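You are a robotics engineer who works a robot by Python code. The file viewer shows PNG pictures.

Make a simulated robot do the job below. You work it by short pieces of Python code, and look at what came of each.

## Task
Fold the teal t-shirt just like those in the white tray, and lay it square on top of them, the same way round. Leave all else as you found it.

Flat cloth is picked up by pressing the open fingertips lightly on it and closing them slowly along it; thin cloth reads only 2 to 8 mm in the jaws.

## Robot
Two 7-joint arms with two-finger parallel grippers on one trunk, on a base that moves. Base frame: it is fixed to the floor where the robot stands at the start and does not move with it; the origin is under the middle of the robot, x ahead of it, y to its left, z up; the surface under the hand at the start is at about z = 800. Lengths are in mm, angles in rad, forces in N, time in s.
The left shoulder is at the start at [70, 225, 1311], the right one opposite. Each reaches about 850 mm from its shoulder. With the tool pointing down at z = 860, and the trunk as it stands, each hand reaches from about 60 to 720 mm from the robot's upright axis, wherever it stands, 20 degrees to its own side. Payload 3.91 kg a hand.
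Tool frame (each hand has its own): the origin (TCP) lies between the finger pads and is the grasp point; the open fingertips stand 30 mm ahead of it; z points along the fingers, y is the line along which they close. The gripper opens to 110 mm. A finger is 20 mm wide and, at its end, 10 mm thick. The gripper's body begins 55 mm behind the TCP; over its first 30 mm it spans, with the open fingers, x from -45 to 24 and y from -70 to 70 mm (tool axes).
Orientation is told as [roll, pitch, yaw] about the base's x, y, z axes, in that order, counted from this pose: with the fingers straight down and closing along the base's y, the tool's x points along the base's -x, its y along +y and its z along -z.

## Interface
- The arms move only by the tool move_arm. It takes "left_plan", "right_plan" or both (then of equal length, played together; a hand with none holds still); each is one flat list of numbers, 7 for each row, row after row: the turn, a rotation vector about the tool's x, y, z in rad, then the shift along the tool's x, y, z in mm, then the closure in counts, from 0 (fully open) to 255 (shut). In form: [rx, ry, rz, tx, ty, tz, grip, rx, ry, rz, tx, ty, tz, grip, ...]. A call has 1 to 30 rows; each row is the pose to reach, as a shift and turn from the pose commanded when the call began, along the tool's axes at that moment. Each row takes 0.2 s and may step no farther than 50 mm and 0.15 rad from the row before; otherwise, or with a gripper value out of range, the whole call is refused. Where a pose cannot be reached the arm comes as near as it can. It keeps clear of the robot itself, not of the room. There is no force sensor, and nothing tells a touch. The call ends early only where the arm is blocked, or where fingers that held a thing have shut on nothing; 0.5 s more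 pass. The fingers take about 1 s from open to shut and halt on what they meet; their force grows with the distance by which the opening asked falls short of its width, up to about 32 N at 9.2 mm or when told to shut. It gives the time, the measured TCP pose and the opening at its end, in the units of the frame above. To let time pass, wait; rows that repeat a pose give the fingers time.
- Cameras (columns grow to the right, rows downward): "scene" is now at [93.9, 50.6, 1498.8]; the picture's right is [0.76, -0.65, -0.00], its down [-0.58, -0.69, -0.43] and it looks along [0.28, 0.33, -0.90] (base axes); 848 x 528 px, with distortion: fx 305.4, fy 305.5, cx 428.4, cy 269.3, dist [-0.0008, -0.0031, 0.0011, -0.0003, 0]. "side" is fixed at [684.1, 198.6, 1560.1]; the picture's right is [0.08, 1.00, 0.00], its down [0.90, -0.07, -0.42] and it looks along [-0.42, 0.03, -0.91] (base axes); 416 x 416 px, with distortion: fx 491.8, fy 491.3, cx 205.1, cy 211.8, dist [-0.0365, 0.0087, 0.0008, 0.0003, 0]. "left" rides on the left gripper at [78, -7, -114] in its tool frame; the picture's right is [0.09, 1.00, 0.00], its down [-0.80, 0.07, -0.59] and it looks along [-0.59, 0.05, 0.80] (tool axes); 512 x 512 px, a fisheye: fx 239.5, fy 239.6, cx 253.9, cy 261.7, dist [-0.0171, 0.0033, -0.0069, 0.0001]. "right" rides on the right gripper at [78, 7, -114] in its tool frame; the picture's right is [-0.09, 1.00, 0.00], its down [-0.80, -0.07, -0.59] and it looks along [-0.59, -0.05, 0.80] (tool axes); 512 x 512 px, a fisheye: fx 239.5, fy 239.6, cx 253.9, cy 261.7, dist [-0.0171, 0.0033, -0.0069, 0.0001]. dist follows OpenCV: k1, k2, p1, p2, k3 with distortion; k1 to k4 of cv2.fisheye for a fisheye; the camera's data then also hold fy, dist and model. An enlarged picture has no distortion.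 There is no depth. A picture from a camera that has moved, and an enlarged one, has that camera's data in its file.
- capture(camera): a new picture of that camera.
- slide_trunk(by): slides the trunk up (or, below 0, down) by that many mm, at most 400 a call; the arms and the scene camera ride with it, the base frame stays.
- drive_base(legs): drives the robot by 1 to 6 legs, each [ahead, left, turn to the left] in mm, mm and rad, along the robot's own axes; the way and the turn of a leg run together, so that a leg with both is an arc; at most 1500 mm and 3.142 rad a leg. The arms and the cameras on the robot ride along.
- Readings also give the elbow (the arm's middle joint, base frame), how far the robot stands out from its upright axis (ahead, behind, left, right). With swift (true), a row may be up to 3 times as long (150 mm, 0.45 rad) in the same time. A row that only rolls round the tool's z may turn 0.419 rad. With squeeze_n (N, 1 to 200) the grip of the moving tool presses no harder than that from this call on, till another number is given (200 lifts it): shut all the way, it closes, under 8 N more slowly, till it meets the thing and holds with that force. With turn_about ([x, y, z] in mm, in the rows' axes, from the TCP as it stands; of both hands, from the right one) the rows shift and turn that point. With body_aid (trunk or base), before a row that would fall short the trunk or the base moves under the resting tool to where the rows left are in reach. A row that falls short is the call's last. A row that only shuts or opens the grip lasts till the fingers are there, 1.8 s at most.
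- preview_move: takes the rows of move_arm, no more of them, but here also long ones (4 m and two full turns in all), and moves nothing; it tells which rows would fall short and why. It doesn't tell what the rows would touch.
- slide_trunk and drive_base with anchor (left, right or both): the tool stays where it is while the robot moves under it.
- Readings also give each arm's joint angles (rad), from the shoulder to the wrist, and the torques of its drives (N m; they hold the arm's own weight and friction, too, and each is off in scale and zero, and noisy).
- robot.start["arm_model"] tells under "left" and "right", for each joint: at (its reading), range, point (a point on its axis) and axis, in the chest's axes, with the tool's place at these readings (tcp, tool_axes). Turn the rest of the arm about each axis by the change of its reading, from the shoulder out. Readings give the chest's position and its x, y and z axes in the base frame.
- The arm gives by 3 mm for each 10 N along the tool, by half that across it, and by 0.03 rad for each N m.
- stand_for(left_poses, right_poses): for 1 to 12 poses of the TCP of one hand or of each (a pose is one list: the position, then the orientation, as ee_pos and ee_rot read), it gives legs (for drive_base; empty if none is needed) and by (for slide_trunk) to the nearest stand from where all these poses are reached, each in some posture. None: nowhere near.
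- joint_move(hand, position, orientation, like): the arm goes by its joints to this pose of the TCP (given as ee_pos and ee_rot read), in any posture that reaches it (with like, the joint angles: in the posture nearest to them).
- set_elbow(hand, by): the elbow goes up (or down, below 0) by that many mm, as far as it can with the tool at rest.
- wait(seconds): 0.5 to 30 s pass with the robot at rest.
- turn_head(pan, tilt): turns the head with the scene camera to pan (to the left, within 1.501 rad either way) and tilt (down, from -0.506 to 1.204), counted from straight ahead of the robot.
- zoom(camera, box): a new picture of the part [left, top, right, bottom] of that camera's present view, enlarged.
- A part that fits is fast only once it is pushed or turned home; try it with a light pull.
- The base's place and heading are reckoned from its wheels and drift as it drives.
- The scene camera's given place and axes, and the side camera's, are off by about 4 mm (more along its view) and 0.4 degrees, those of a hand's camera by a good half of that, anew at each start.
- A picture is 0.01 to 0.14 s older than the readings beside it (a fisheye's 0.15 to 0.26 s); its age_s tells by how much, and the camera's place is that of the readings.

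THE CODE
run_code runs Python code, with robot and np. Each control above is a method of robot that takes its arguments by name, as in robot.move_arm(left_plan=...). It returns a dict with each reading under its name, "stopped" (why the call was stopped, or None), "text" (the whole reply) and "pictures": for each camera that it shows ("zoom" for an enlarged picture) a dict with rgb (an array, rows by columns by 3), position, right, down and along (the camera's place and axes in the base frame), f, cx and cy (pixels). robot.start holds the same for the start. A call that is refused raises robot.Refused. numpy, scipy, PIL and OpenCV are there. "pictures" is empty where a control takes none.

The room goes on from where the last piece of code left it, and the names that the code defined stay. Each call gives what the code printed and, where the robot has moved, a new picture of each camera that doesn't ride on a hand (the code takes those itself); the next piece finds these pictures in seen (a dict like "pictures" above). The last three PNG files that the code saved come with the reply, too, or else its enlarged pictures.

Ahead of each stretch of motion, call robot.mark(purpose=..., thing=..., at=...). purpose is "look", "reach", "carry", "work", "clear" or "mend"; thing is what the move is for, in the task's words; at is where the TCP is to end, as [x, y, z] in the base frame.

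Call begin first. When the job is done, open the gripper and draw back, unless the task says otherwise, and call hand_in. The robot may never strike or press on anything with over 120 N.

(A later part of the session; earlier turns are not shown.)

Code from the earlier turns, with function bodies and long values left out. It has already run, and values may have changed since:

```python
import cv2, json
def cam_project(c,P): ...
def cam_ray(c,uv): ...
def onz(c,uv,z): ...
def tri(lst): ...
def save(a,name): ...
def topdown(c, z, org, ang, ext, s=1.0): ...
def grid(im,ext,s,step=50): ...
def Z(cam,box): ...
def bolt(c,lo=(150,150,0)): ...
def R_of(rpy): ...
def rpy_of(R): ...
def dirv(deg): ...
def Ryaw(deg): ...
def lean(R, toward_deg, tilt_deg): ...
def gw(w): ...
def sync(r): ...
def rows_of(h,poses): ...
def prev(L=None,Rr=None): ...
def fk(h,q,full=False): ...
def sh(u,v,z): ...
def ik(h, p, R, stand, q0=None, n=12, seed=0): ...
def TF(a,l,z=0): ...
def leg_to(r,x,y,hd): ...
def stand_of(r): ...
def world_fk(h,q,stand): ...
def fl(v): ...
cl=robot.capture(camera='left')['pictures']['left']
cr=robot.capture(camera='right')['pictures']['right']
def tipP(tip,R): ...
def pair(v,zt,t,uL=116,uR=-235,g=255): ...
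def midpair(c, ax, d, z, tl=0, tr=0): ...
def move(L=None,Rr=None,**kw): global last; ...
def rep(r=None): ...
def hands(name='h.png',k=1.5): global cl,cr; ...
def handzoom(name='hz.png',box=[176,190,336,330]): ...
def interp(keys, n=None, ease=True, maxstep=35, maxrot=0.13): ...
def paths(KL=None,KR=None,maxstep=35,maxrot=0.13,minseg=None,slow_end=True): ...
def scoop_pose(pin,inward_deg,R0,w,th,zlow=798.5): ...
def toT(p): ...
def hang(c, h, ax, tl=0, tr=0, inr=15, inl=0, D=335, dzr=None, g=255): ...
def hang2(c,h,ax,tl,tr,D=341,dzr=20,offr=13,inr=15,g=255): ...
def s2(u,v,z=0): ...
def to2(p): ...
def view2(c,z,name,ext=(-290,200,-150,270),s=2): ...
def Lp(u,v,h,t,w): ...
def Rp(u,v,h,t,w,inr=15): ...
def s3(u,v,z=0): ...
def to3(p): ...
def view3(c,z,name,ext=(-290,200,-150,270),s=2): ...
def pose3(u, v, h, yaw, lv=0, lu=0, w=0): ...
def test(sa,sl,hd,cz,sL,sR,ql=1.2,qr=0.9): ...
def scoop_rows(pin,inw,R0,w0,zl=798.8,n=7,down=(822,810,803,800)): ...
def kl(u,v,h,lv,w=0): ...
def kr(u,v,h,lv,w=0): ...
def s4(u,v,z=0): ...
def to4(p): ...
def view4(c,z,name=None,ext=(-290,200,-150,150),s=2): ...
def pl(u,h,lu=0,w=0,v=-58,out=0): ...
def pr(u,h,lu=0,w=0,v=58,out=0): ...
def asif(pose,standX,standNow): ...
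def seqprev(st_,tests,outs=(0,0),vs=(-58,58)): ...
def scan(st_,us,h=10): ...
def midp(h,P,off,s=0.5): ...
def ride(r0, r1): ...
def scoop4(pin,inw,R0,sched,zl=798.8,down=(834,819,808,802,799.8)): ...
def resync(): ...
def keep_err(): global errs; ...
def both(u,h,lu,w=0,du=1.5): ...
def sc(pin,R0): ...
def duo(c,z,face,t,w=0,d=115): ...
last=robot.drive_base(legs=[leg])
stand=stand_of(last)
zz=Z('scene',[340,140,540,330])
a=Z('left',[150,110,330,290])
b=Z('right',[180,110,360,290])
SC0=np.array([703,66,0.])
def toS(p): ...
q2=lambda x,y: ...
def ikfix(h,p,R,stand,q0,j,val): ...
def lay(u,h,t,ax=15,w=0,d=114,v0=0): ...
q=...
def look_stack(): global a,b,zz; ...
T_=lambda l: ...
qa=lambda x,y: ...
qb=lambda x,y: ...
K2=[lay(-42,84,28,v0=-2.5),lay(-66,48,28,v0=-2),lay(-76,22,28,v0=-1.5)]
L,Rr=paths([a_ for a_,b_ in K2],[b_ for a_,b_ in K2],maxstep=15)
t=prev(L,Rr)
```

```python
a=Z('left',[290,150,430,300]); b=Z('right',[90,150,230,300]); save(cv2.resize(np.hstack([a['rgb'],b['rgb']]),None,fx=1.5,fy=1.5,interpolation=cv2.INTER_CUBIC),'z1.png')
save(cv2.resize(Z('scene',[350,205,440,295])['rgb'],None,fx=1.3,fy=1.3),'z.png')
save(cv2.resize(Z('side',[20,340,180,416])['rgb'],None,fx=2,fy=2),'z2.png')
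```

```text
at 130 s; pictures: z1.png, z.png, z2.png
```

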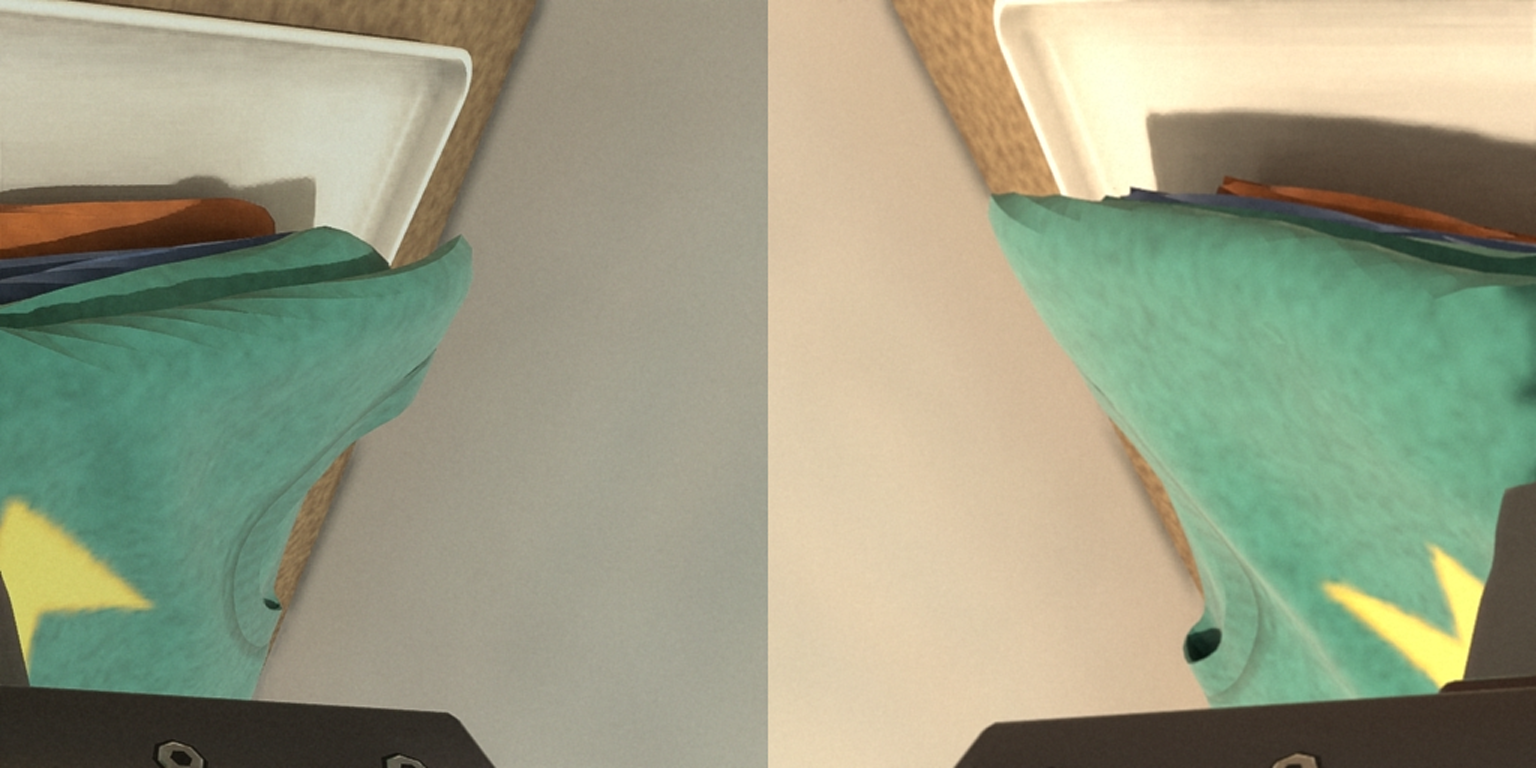

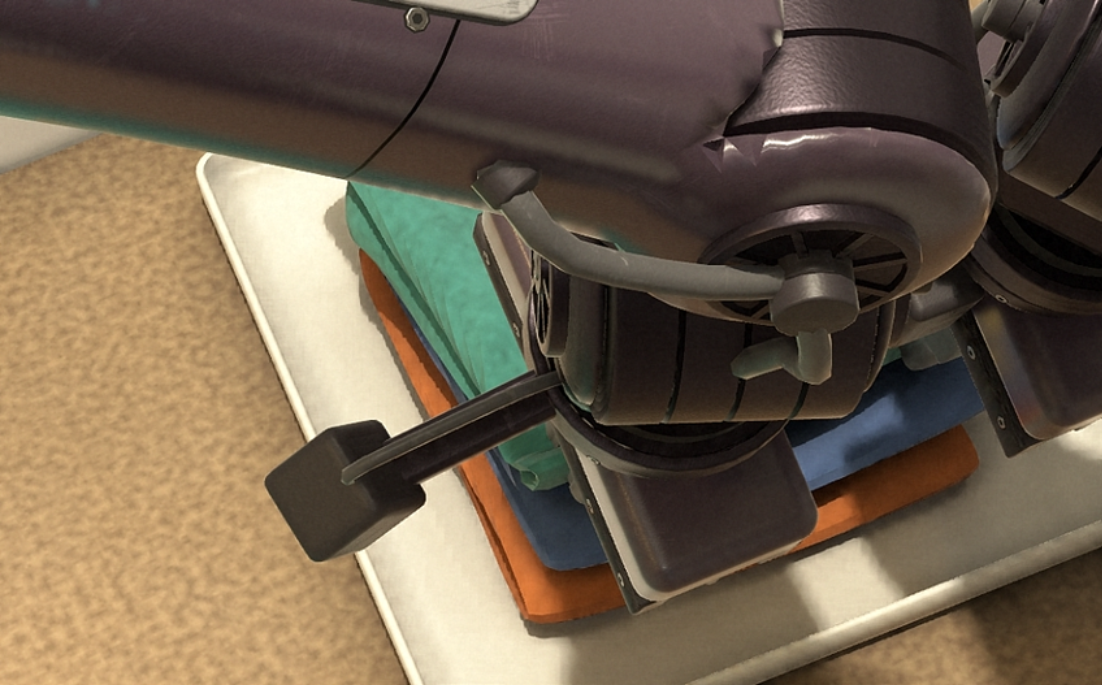

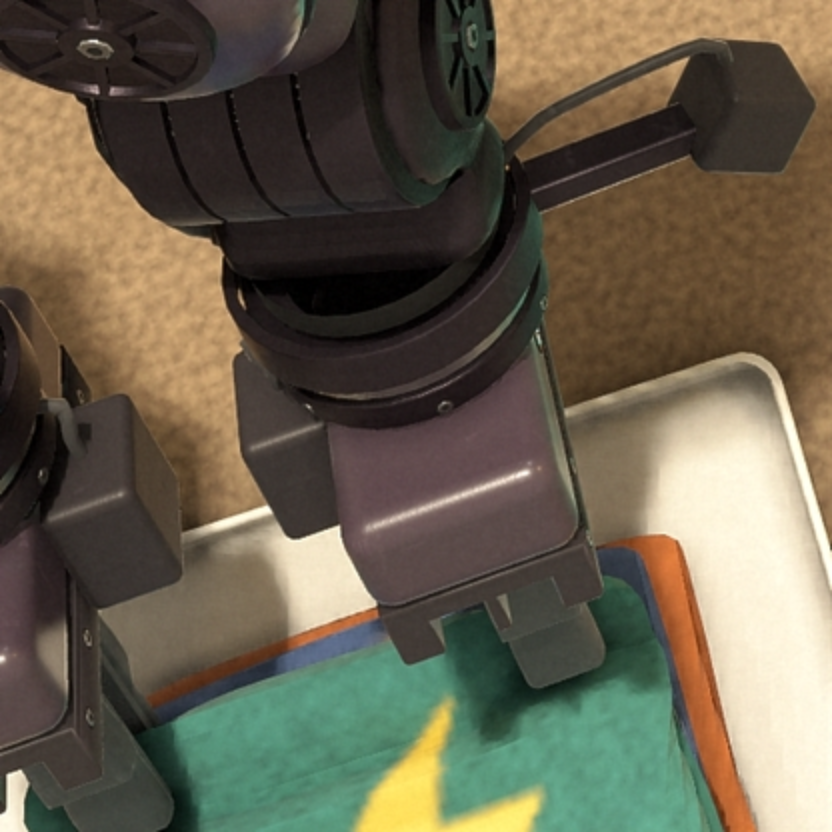

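```python
print('bolt tip',T_([(a,qa(152,606)),(b,qb(1324,585))]))
print('neck front',T_([(a,qa(224,590)),(b,qb(1260,612))]))
for z in (850,860,870):
    print(z,'L shoulder',toS(onz(a,[qa(463,236)],z)[0]),'R shoulder',toS(onz(b,[qb(991,197)],z)[0]),'L hem',toS(onz(a,[qa(390,266)],z)[0]))
for z in (838,845,852): print(z,'L hem',toS(onz(a,[qa(390,266)],z)[0]),toS(onz(a,[qa(325,228)],z)[0]),'blue R corner',toS(onz(b,[qb(1131,188)],z)[0]))
# blue shirt's print, from the earlier pictures
```

```text
bolt tip (array([ 14.33,  -6.37, 861.99]), [0.1, 0.1])
neck front (array([ 30.16,   0.39, 870.4 ]), [0.4, 0.4])
850 L shoulder [100.29  81.58 850.  ] R shoulder [101.73 -91.1  850.  ] L hem [ 74.48  75.59 850.  ]
860 L shoulder [ 81.41  85.31 860.  ] R shoulder [ 83.06 -94.53 860.  ] L hem [ 57.54  79.76 860.  ]
870 L shoulder [ 62.52  89.03 870.  ] R shoulder [ 64.4  -97.95 870.  ] L hem [ 40.6   83.93 870.  ]
838 L hem [ 94.81  70.58 838.  ] [ 60.96  82.04 838.  ] blue R corner [ 65.14 -91.49 838.  ]
845 L hem [ 82.95  73.5  845.  ] [ 50.74  84.41 845.  ] blue R corner [ 54.89 -93.67 845.  ]
852 L hem [ 71.09  76.42 852.  ] [ 40.52  86.77 852.  ] blue R corner [ 44.64 -95.85 852.  ]
at 130 s; pictures: none, as the robot has not moved
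```

```python
K3=[lay(-81,19,27,v0=-1.2),lay(-86,16,26,v0=-1),lay(-87,15,26,v0=-1)]
K4=[lay(-87,15,26,v0=-1,w=22),lay(-94,17,24,v0=-1,w=26),lay(-103,19,22,v0=-1,w=26),lay(-112,22,20,v0=-1,w=26),lay(-120,30,17,v0=-1,w=28),lay(-124,52,14,v0=-1,w=36),lay(-122,85,11,v0=-1,w=50,d=122)]
t=prev([x for x,y in K3+K4],[y for x,y in K3+K4]); print(t)
if t.startswith('every'):
    robot.mark(purpose='carry',thing='teal t-shirt',at=fl(K3[-1][0][0]))
    move([x for x,y in K3],[y for x,y in K3]); rep(); print('elbow',toT(np.array(last['right_elbow'])),last['right_elbow'][2])
    a=Z('left',[290,150,430,300]); b=Z('right',[90,150,230,300]); save(cv2.resize(np.hstack([a['rgb'],b['rgb']]),None,fx=1.5,fy=1.5,interpolation=cv2.INTER_CUBIC),'z1.png'); hands()
```

```text
every row is in reach
t 130.7 stopped None
left [592.8  92.1 880.3] err [0.39 0.34 1.34] rot [0.461, 0.002, -1.311] w 7.6 
   q [1.759, -0.031, -2.169, 1.506, -1.129, -0.215, 1.909] tq [13.01, 0.11, 6.62, -1.71, -0.18, 0.38, -0.08]
right [622.1 -16.3 882.4] err [0.18 2.06 3.44] rot [-0.459, 0.0, 1.834] w 7.3 
   q [1.735, 0.529, -2.155, 1.693, -0.726, -0.243, 0.752] tq [14.27, 1.19, 5.81, 0.75, -0.17, 0.34, 0.08]
elbow [ 258.63 -363.75] 1264.0
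at 131 s; pictures: scene, side, z1.png, h.png
```

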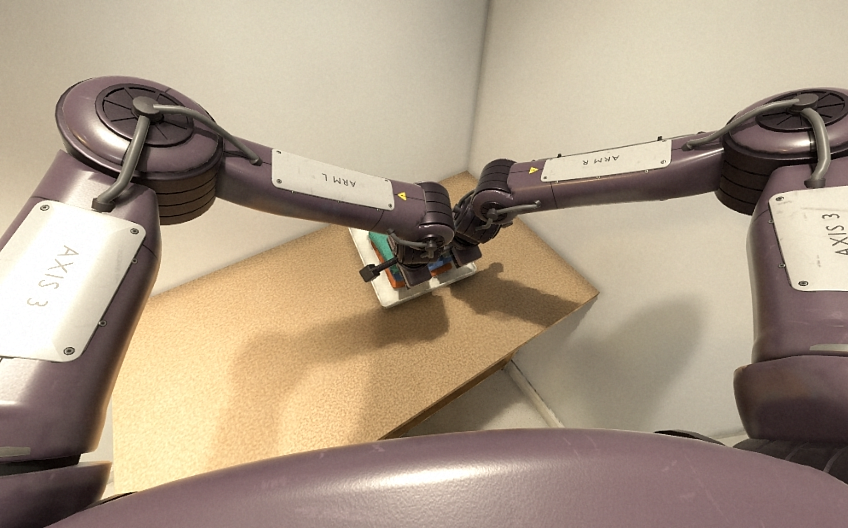

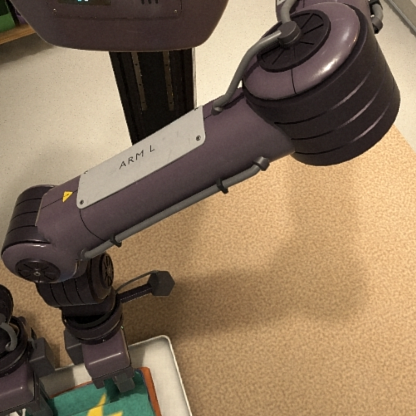

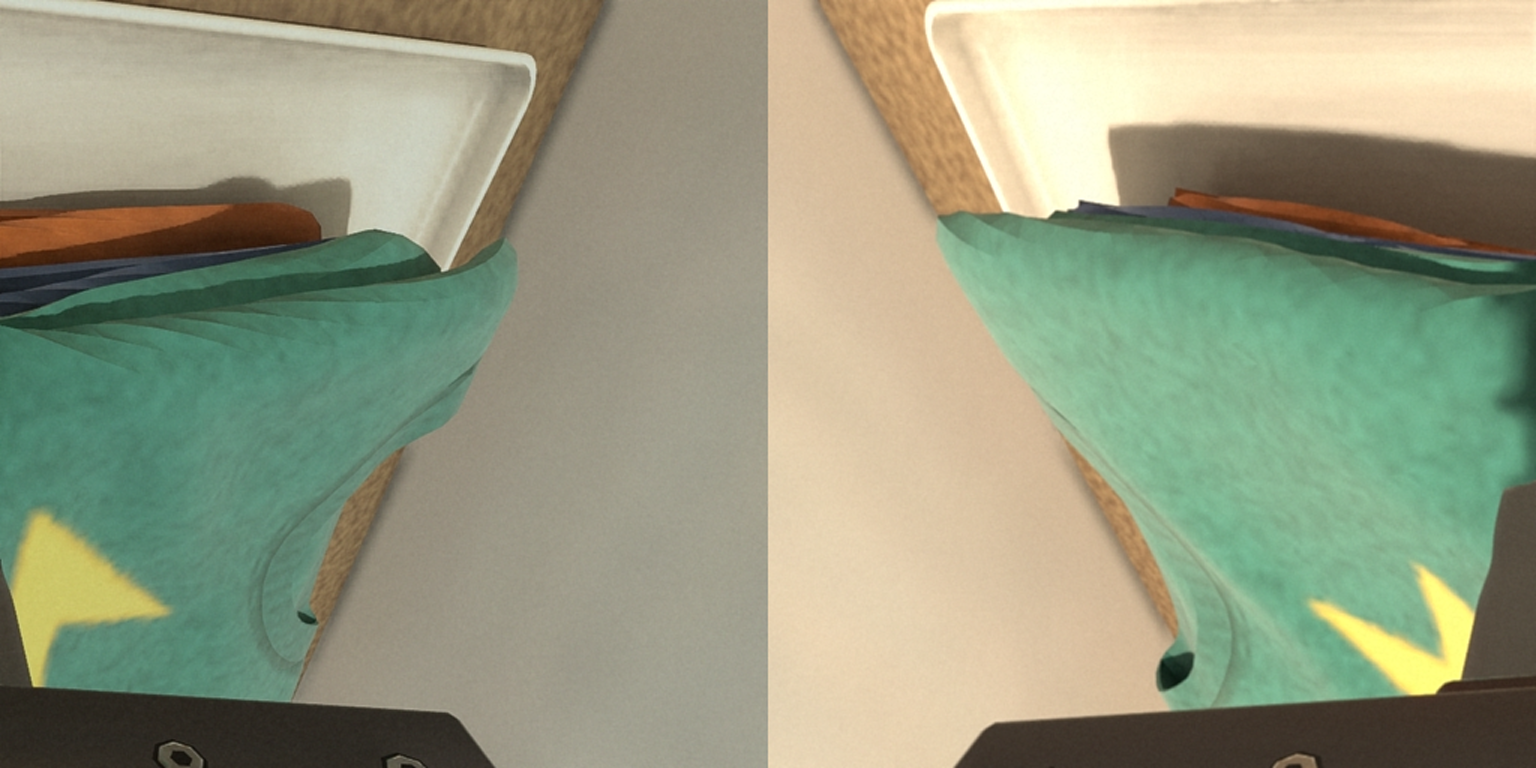

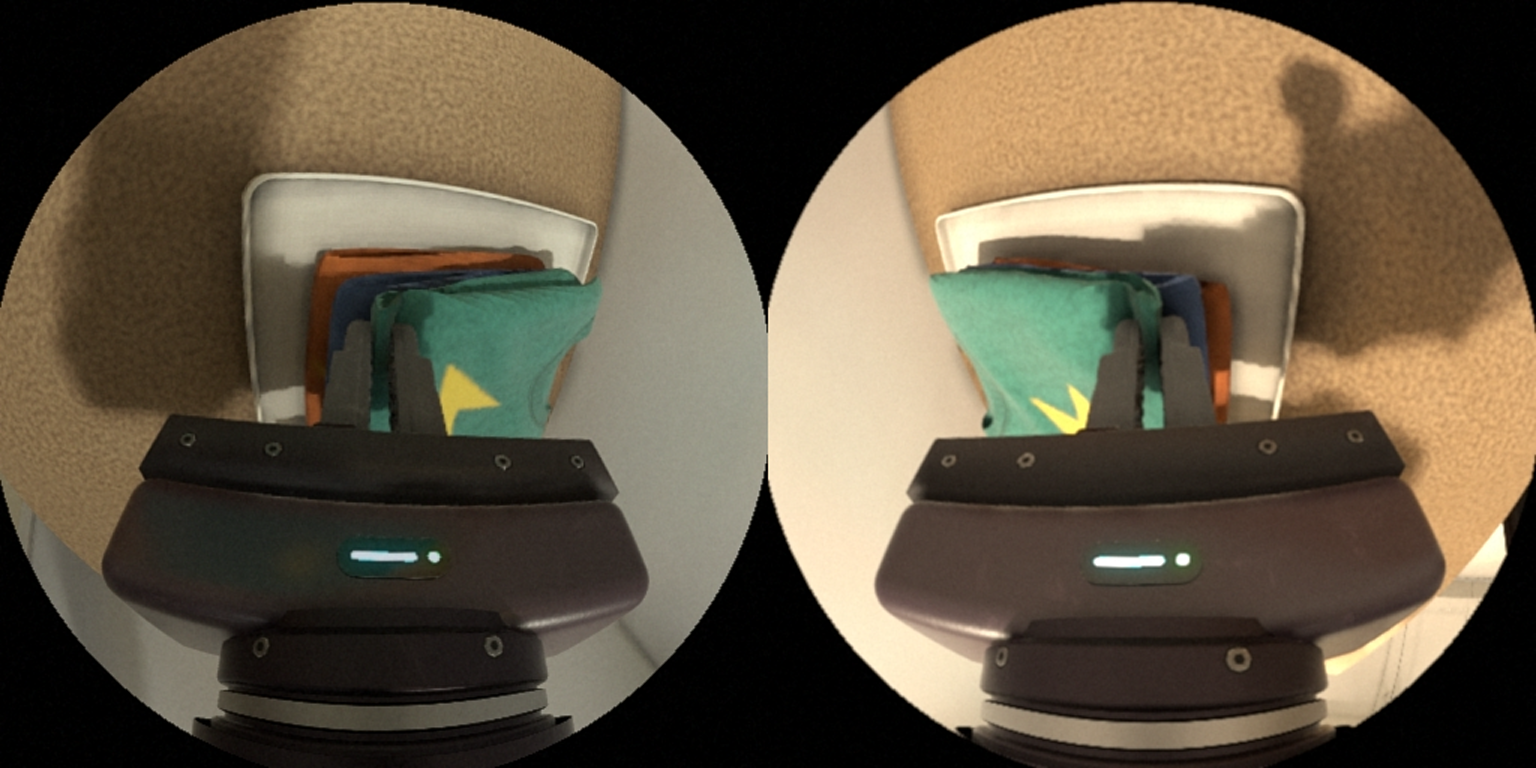

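```python
print('bolt tip',T_([(a,qa(170,612)),(b,qb(1309,602))]))
print('neck front',T_([(a,qa(250,600)),(b,qb(1238,628))]))
for z in (850,855,860):
    print(z,'L shoulder',toS(onz(a,[qa(507,238)],z)[0]),'R shoulder',toS(onz(b,[qb(938,216)],z)[0]),'L hem',toS(onz(a,[qa(441,270)],z)[0]))
print('blue R corner',toS(onz(b,[qb(1080,202)],838)[0]),toS(onz(b,[qb(1080,202)],830)[0]))
```

```text
bolt tip (array([  5.07,  -4.33, 859.3 ]), [0.1, 0.1])
neck front (array([ 22.21,   1.62, 868.39]), [0.3, 0.3])
850 L shoulder [ 90.2   84.04 850.  ] R shoulder [ 97.9  -88.96 850.  ] L hem [ 69.13  77.4  850.  ]
855 L shoulder [ 80.63  85.84 855.  ] R shoulder [ 88.28 -90.75 855.  ] L hem [ 60.38  79.46 855.  ]
860 L shoulder [ 71.07  87.65 860.  ] R shoulder [ 78.67 -92.54 860.  ] L hem [ 51.63  81.52 860.  ]
blue R corner [ 61.24 -90.25 838.  ] [ 73.3 -87.7 830. ]
at 131 s; pictures: none, as the robot has not moved
```

```python
K4=[lay(-87,15,26,v0=-1,w=22),lay(-93,20,24,v0=-1,w=26),lay(-102,23,22,v0=-1,w=26),lay(-111,26,20,v0=-1,w=26),lay(-119,35,17,v0=-1,w=28),lay(-122,60,14,v0=-1,w=36),lay(-118,95,11,v0=1,w=50,d=122),lay(-112,130,9,v0=6,w=70,d=134),lay(-108,150,8,v0=10,w=80,d=142)]
t=prev([x for x,y in K4],[y for x,y in K4]); print(t)
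if t.startswith('every'):
    robot.mark(purpose='clear',thing='teal t-shirt',at=fl(K4[-1][0][0]))
    move([x for x,y in K4],[y for x,y in K4]); rep(); look_stack()
    e=(-170,170,-170,170)
    save(np.hstack([grid(topdown(c,855,SC0,np.radians(15),e,1.5),e,1.5) for c in (cl,cr,zz)]),'a1.png'); save(zz['rgb'],'z.png')
```

```text
every row is in reach
t 139.3 stopped None
left [ 573.9  113.8 1016.6] err [-0.43  1.01 -0.11] rot [0.141, 0.002, -1.312] w 80.2 
   q [2.033, 0.185, -2.0, 1.613, -1.244, 0.295, 1.758] tq [15.48, 1.35, 7.99, -4.05, -0.2, -0.16, -0.18]
right [ 610.5  -21.6 1017.8] err [-0.58  2.77  1.09] rot [-0.141, 0.0, 1.834] w 80.2 
   q [2.005, 0.426, -2.037, 1.569, -1.185, 0.291, 0.778] tq [16.88, 1.15, 7.86, -2.99, 0.08, 0.04, 0.15]
elbow [ 264.14 -333.84] 1341.0 [610.0, 260.0, 330.0, 410.0]
left [-108.11   79.63  986.9 ]
right [-107.8   -60.67  988.1 ]
at 139 s; pictures: scene, side, z1.png, a1.png, z.png
```

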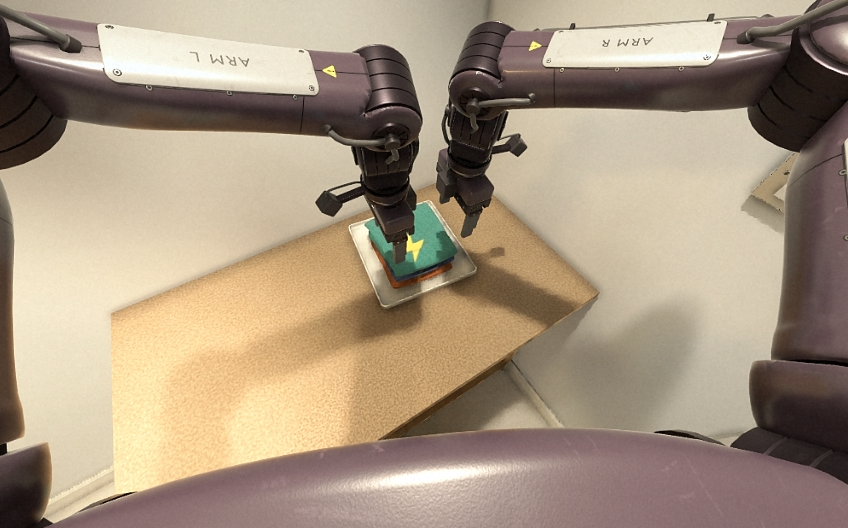

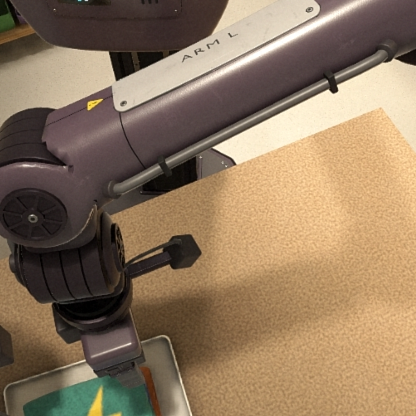

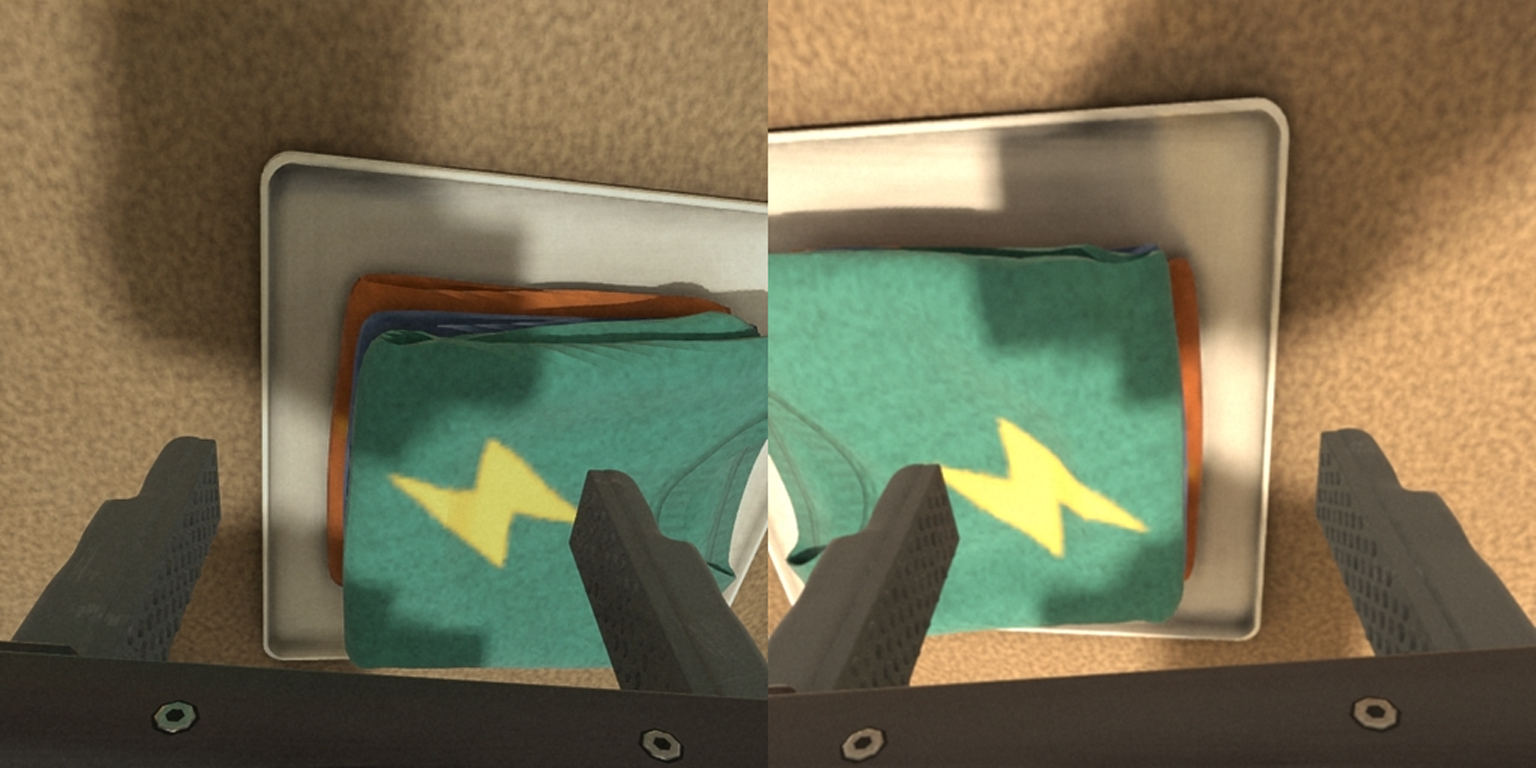

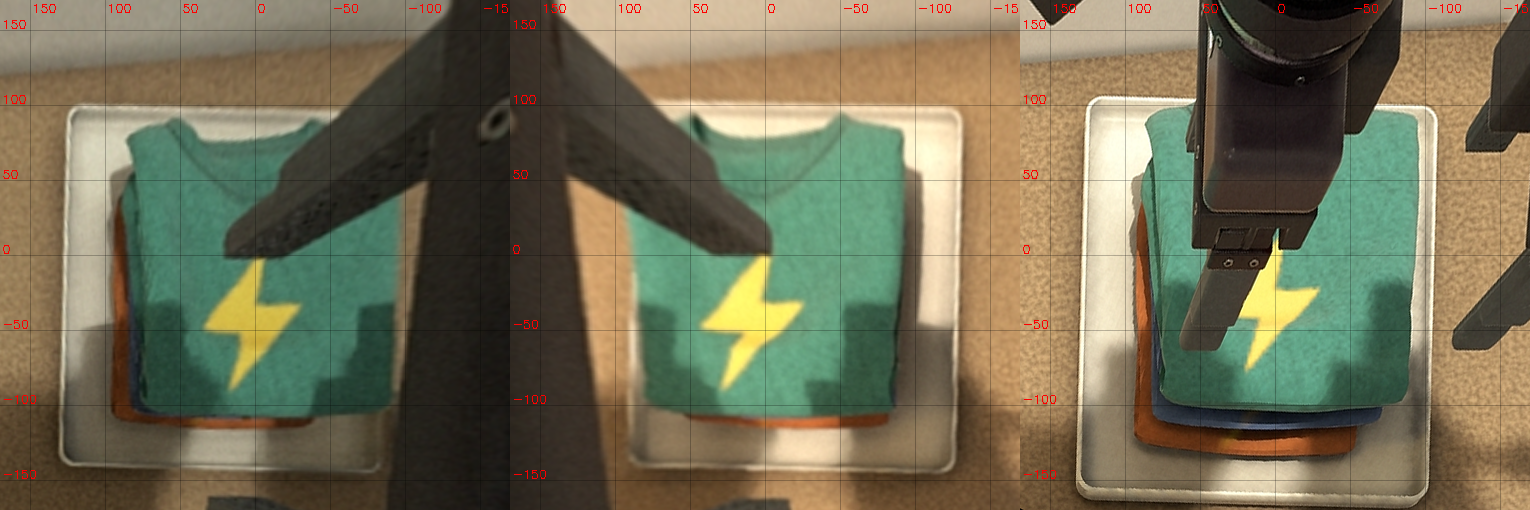

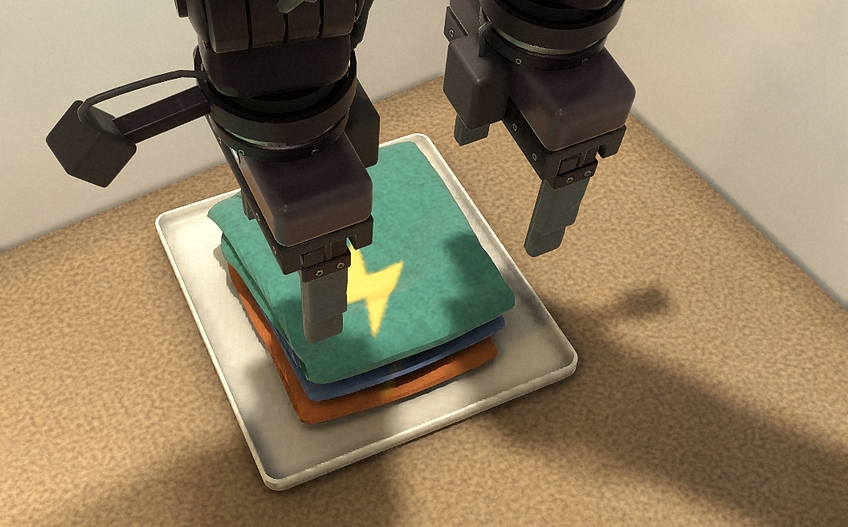

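```python
a=Z('left',[235,170,415,330]); b=Z('right',[100,150,280,320]); save(cv2.resize(np.hstack([a['rgb'],b['rgb']]),None,fx=1.5,fy=1.5,interpolation=cv2.INTER_CUBIC),'z1.png')
e=(-140,140,-130,130)
save(np.hstack([grid(topdown(c,856,SC0,np.radians(15),e,2.8),e,2.8) for c in (a,b)]),'a1.png')
save(cv2.resize(Z('scene',[355,195,475,305])['rgb'],None,fx=1.5,fy=1.5,interpolation=cv2.INTER_CUBIC),'z.png')
```

```text
at 139 s; pictures: z1.png, a1.png, z.png
```

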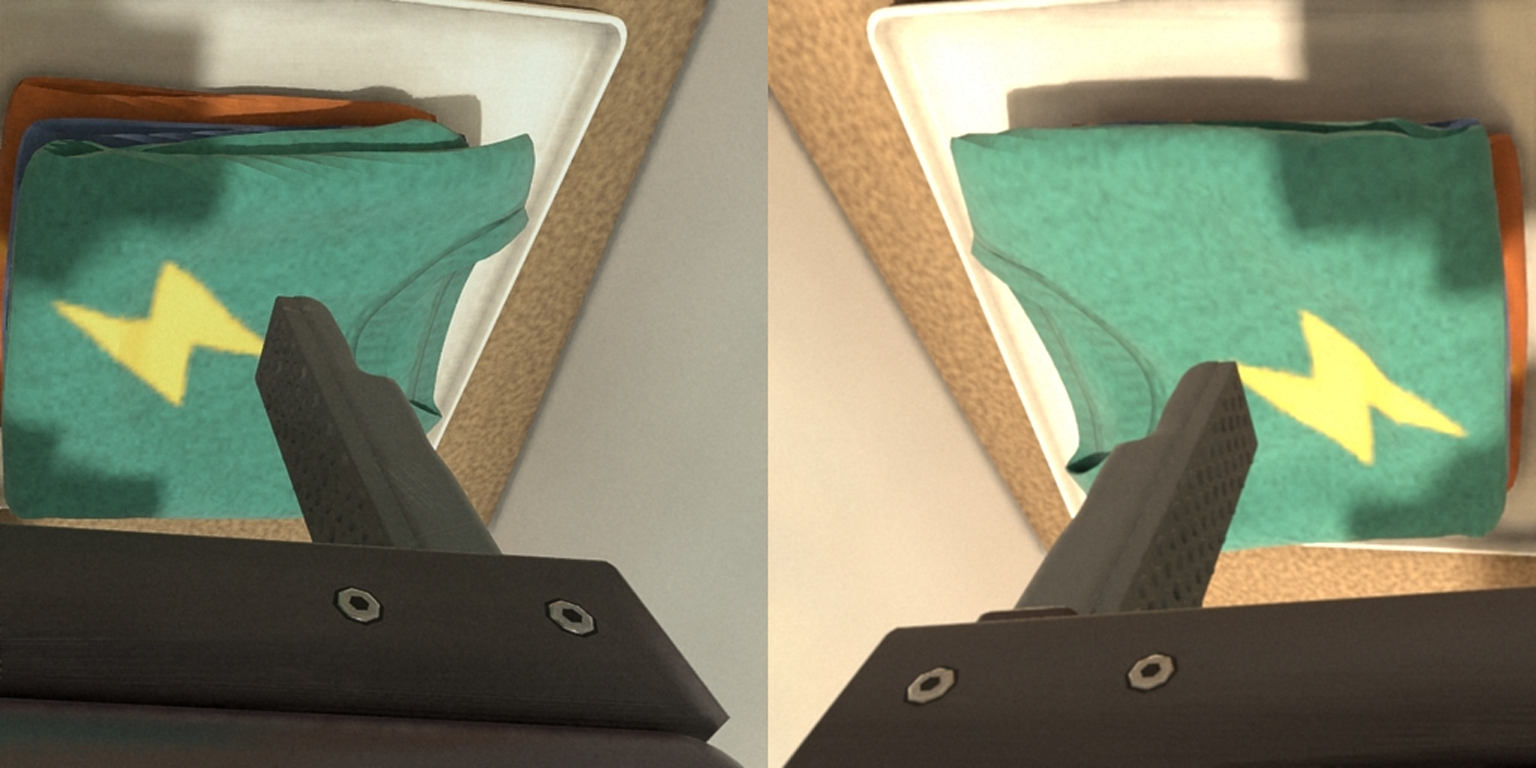

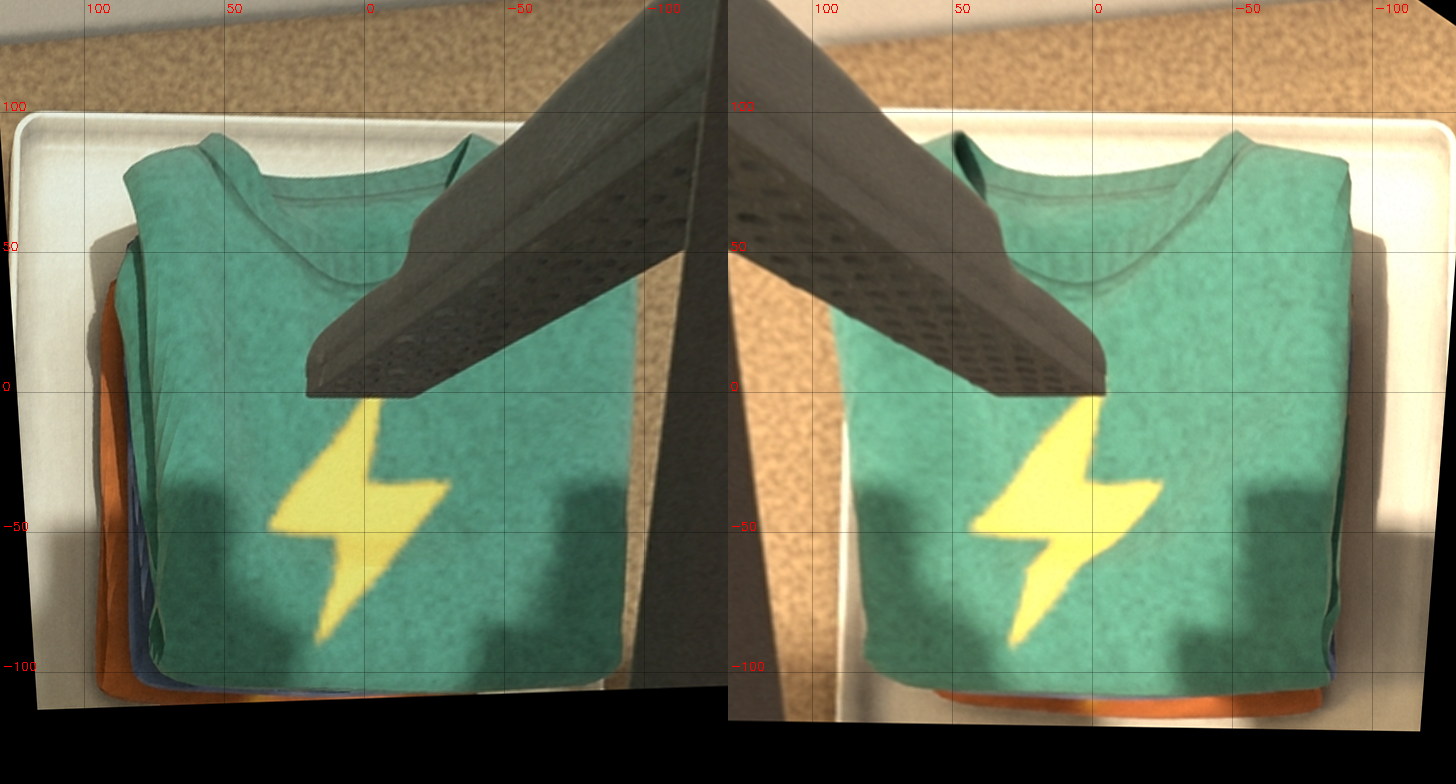

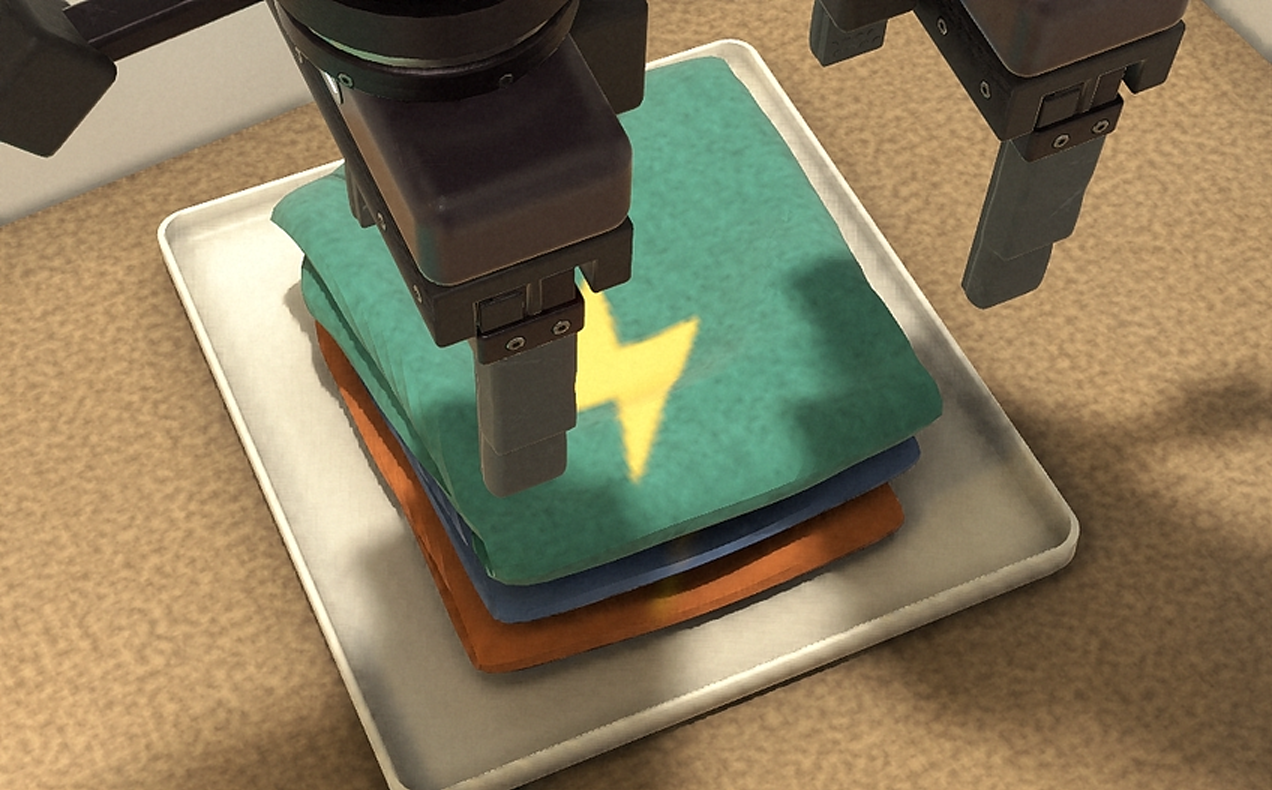

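```python
K=[lay(-140,160,5,v0=60,w=110,d=170),lay(-175,165,2,v0=115,w=110,d=200)]
L,Rr=paths([x for x,y in K],[y for x,y in K],maxstep=28)
q_=np.array(last['right_joint angles'])
for j3 in (-2.1,-1.8): 
    qq,e_=ikfix('right',K[-1][1][0],K[-1][1][1],stand,q_,2,j3); print(toT(world_fk('right',qq,stand)[2][3]),e_)
t=prev(L,Rr); print(len(L),t)
if t.startswith('every'):
    robot.mark(purpose='clear',thing='teal t-shirt',at=fl(L[-1][0]))
    move(L,Rr); rep(); print('elbow',toT(np.array(last['right_elbow'])))
    zz=Z('scene',[355,195,495,315]); save(cv2.resize(zz['rgb'],None,fx=1.4,fy=1.4,interpolation=cv2.INTER_CUBIC),'z.png')
    cr=Z('right',[60,40,330,310]); save(cv2.resize(cr['rgb'],None,fx=2,fy=2,interpolation=cv2.INTER_CUBIC),'z1.png')
    save(cv2.resize(Z('side',[0,300,210,416])['rgb'],None,fx=2,fy=2),'z2.png')
```

```text
[ 266.17 -302.56] 2.7279807545121315e-13
[ 277.14 -330.02] 3.763821190168266e-13
7 every row is in reach
t 141.6 stopped None
left [ 477.3  227.7 1031.7] err [-0.65  2.01 -0.28] rot [0.037, -0.005, -1.309] w 110.0 
   q [2.203, 0.625, -2.035, 2.157, -1.236, 0.339, 1.838] tq [11.86, -1.8, 8.06, -3.45, -0.11, 0.0, -0.13]
right [ 529.    36.  1033.4] err [-0.72  3.49  1.42] rot [-0.033, 0.0, 1.833] w 110.0 
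   q [2.08, 0.358, -1.976, 1.777, -1.244, 0.389, 1.031] tq [15.81, 2.35, 7.33, -3.05, -0.03, 0.03, 0.07]
elbow [ 270.01 -314.7 ]
at 142 s; pictures: scene, side, z.png, z1.png, z2.png
```

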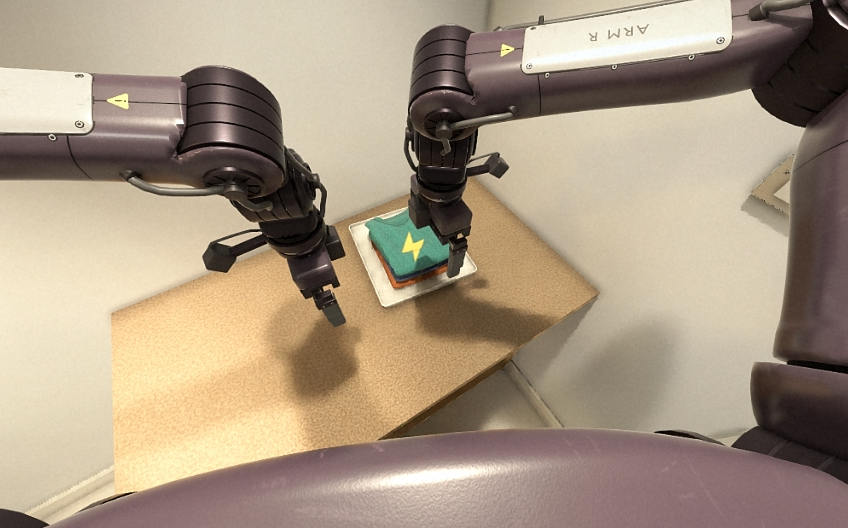

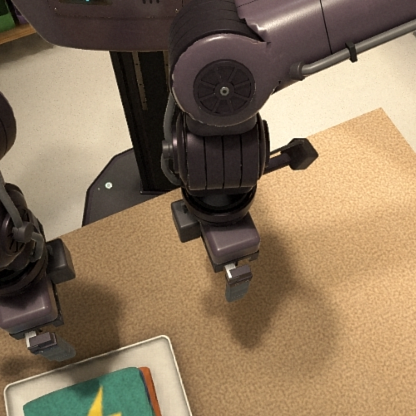

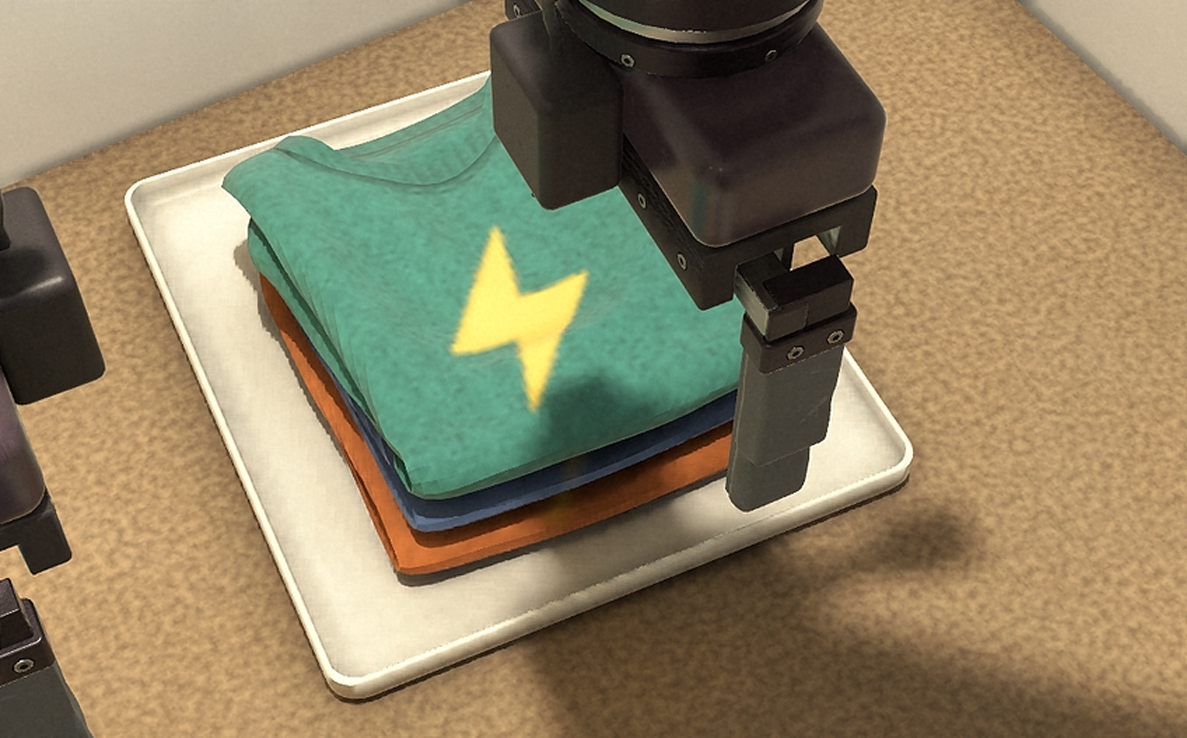

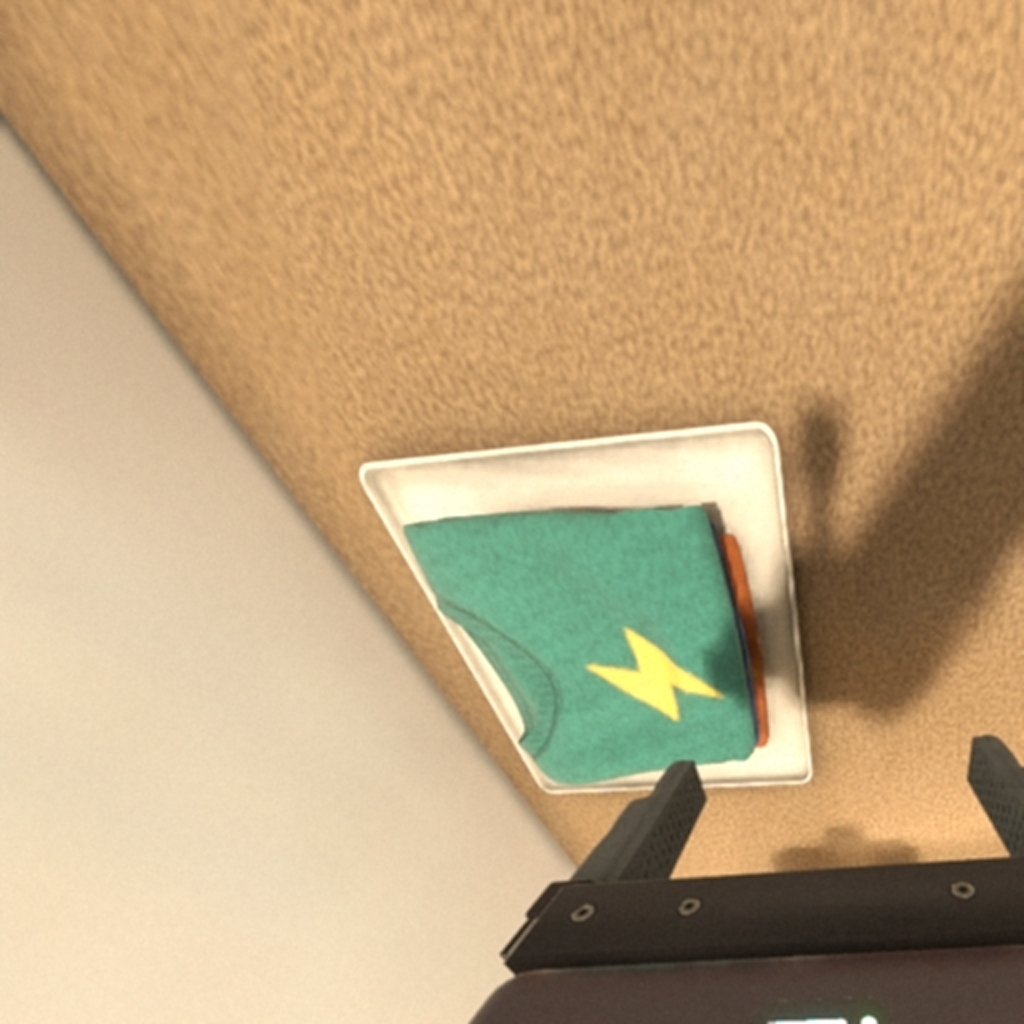

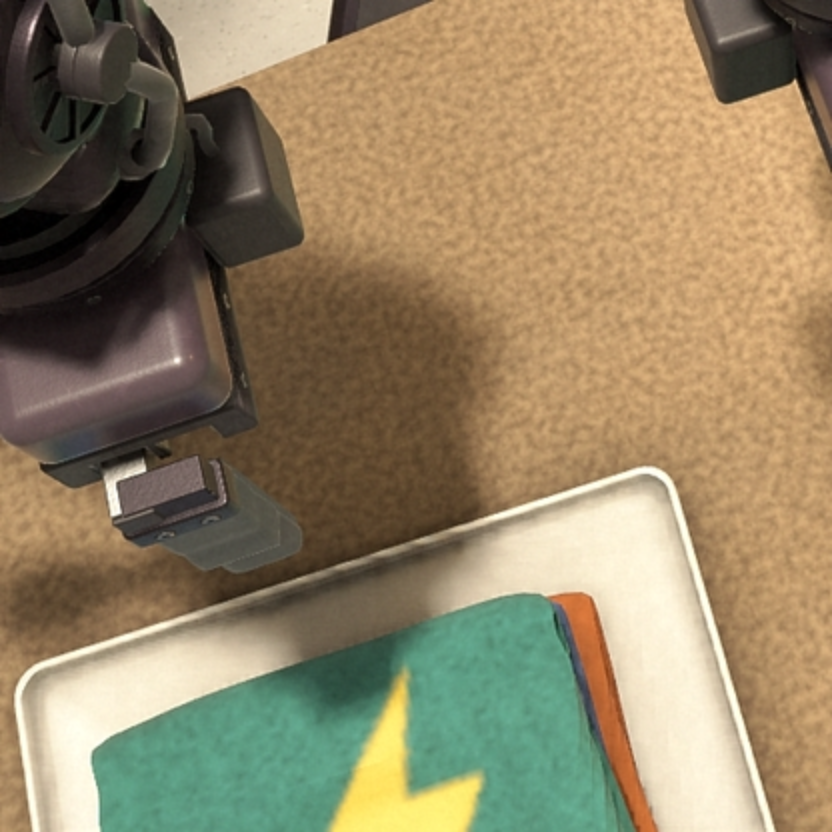

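Request:
hand_in()

```text
Handed in.
```

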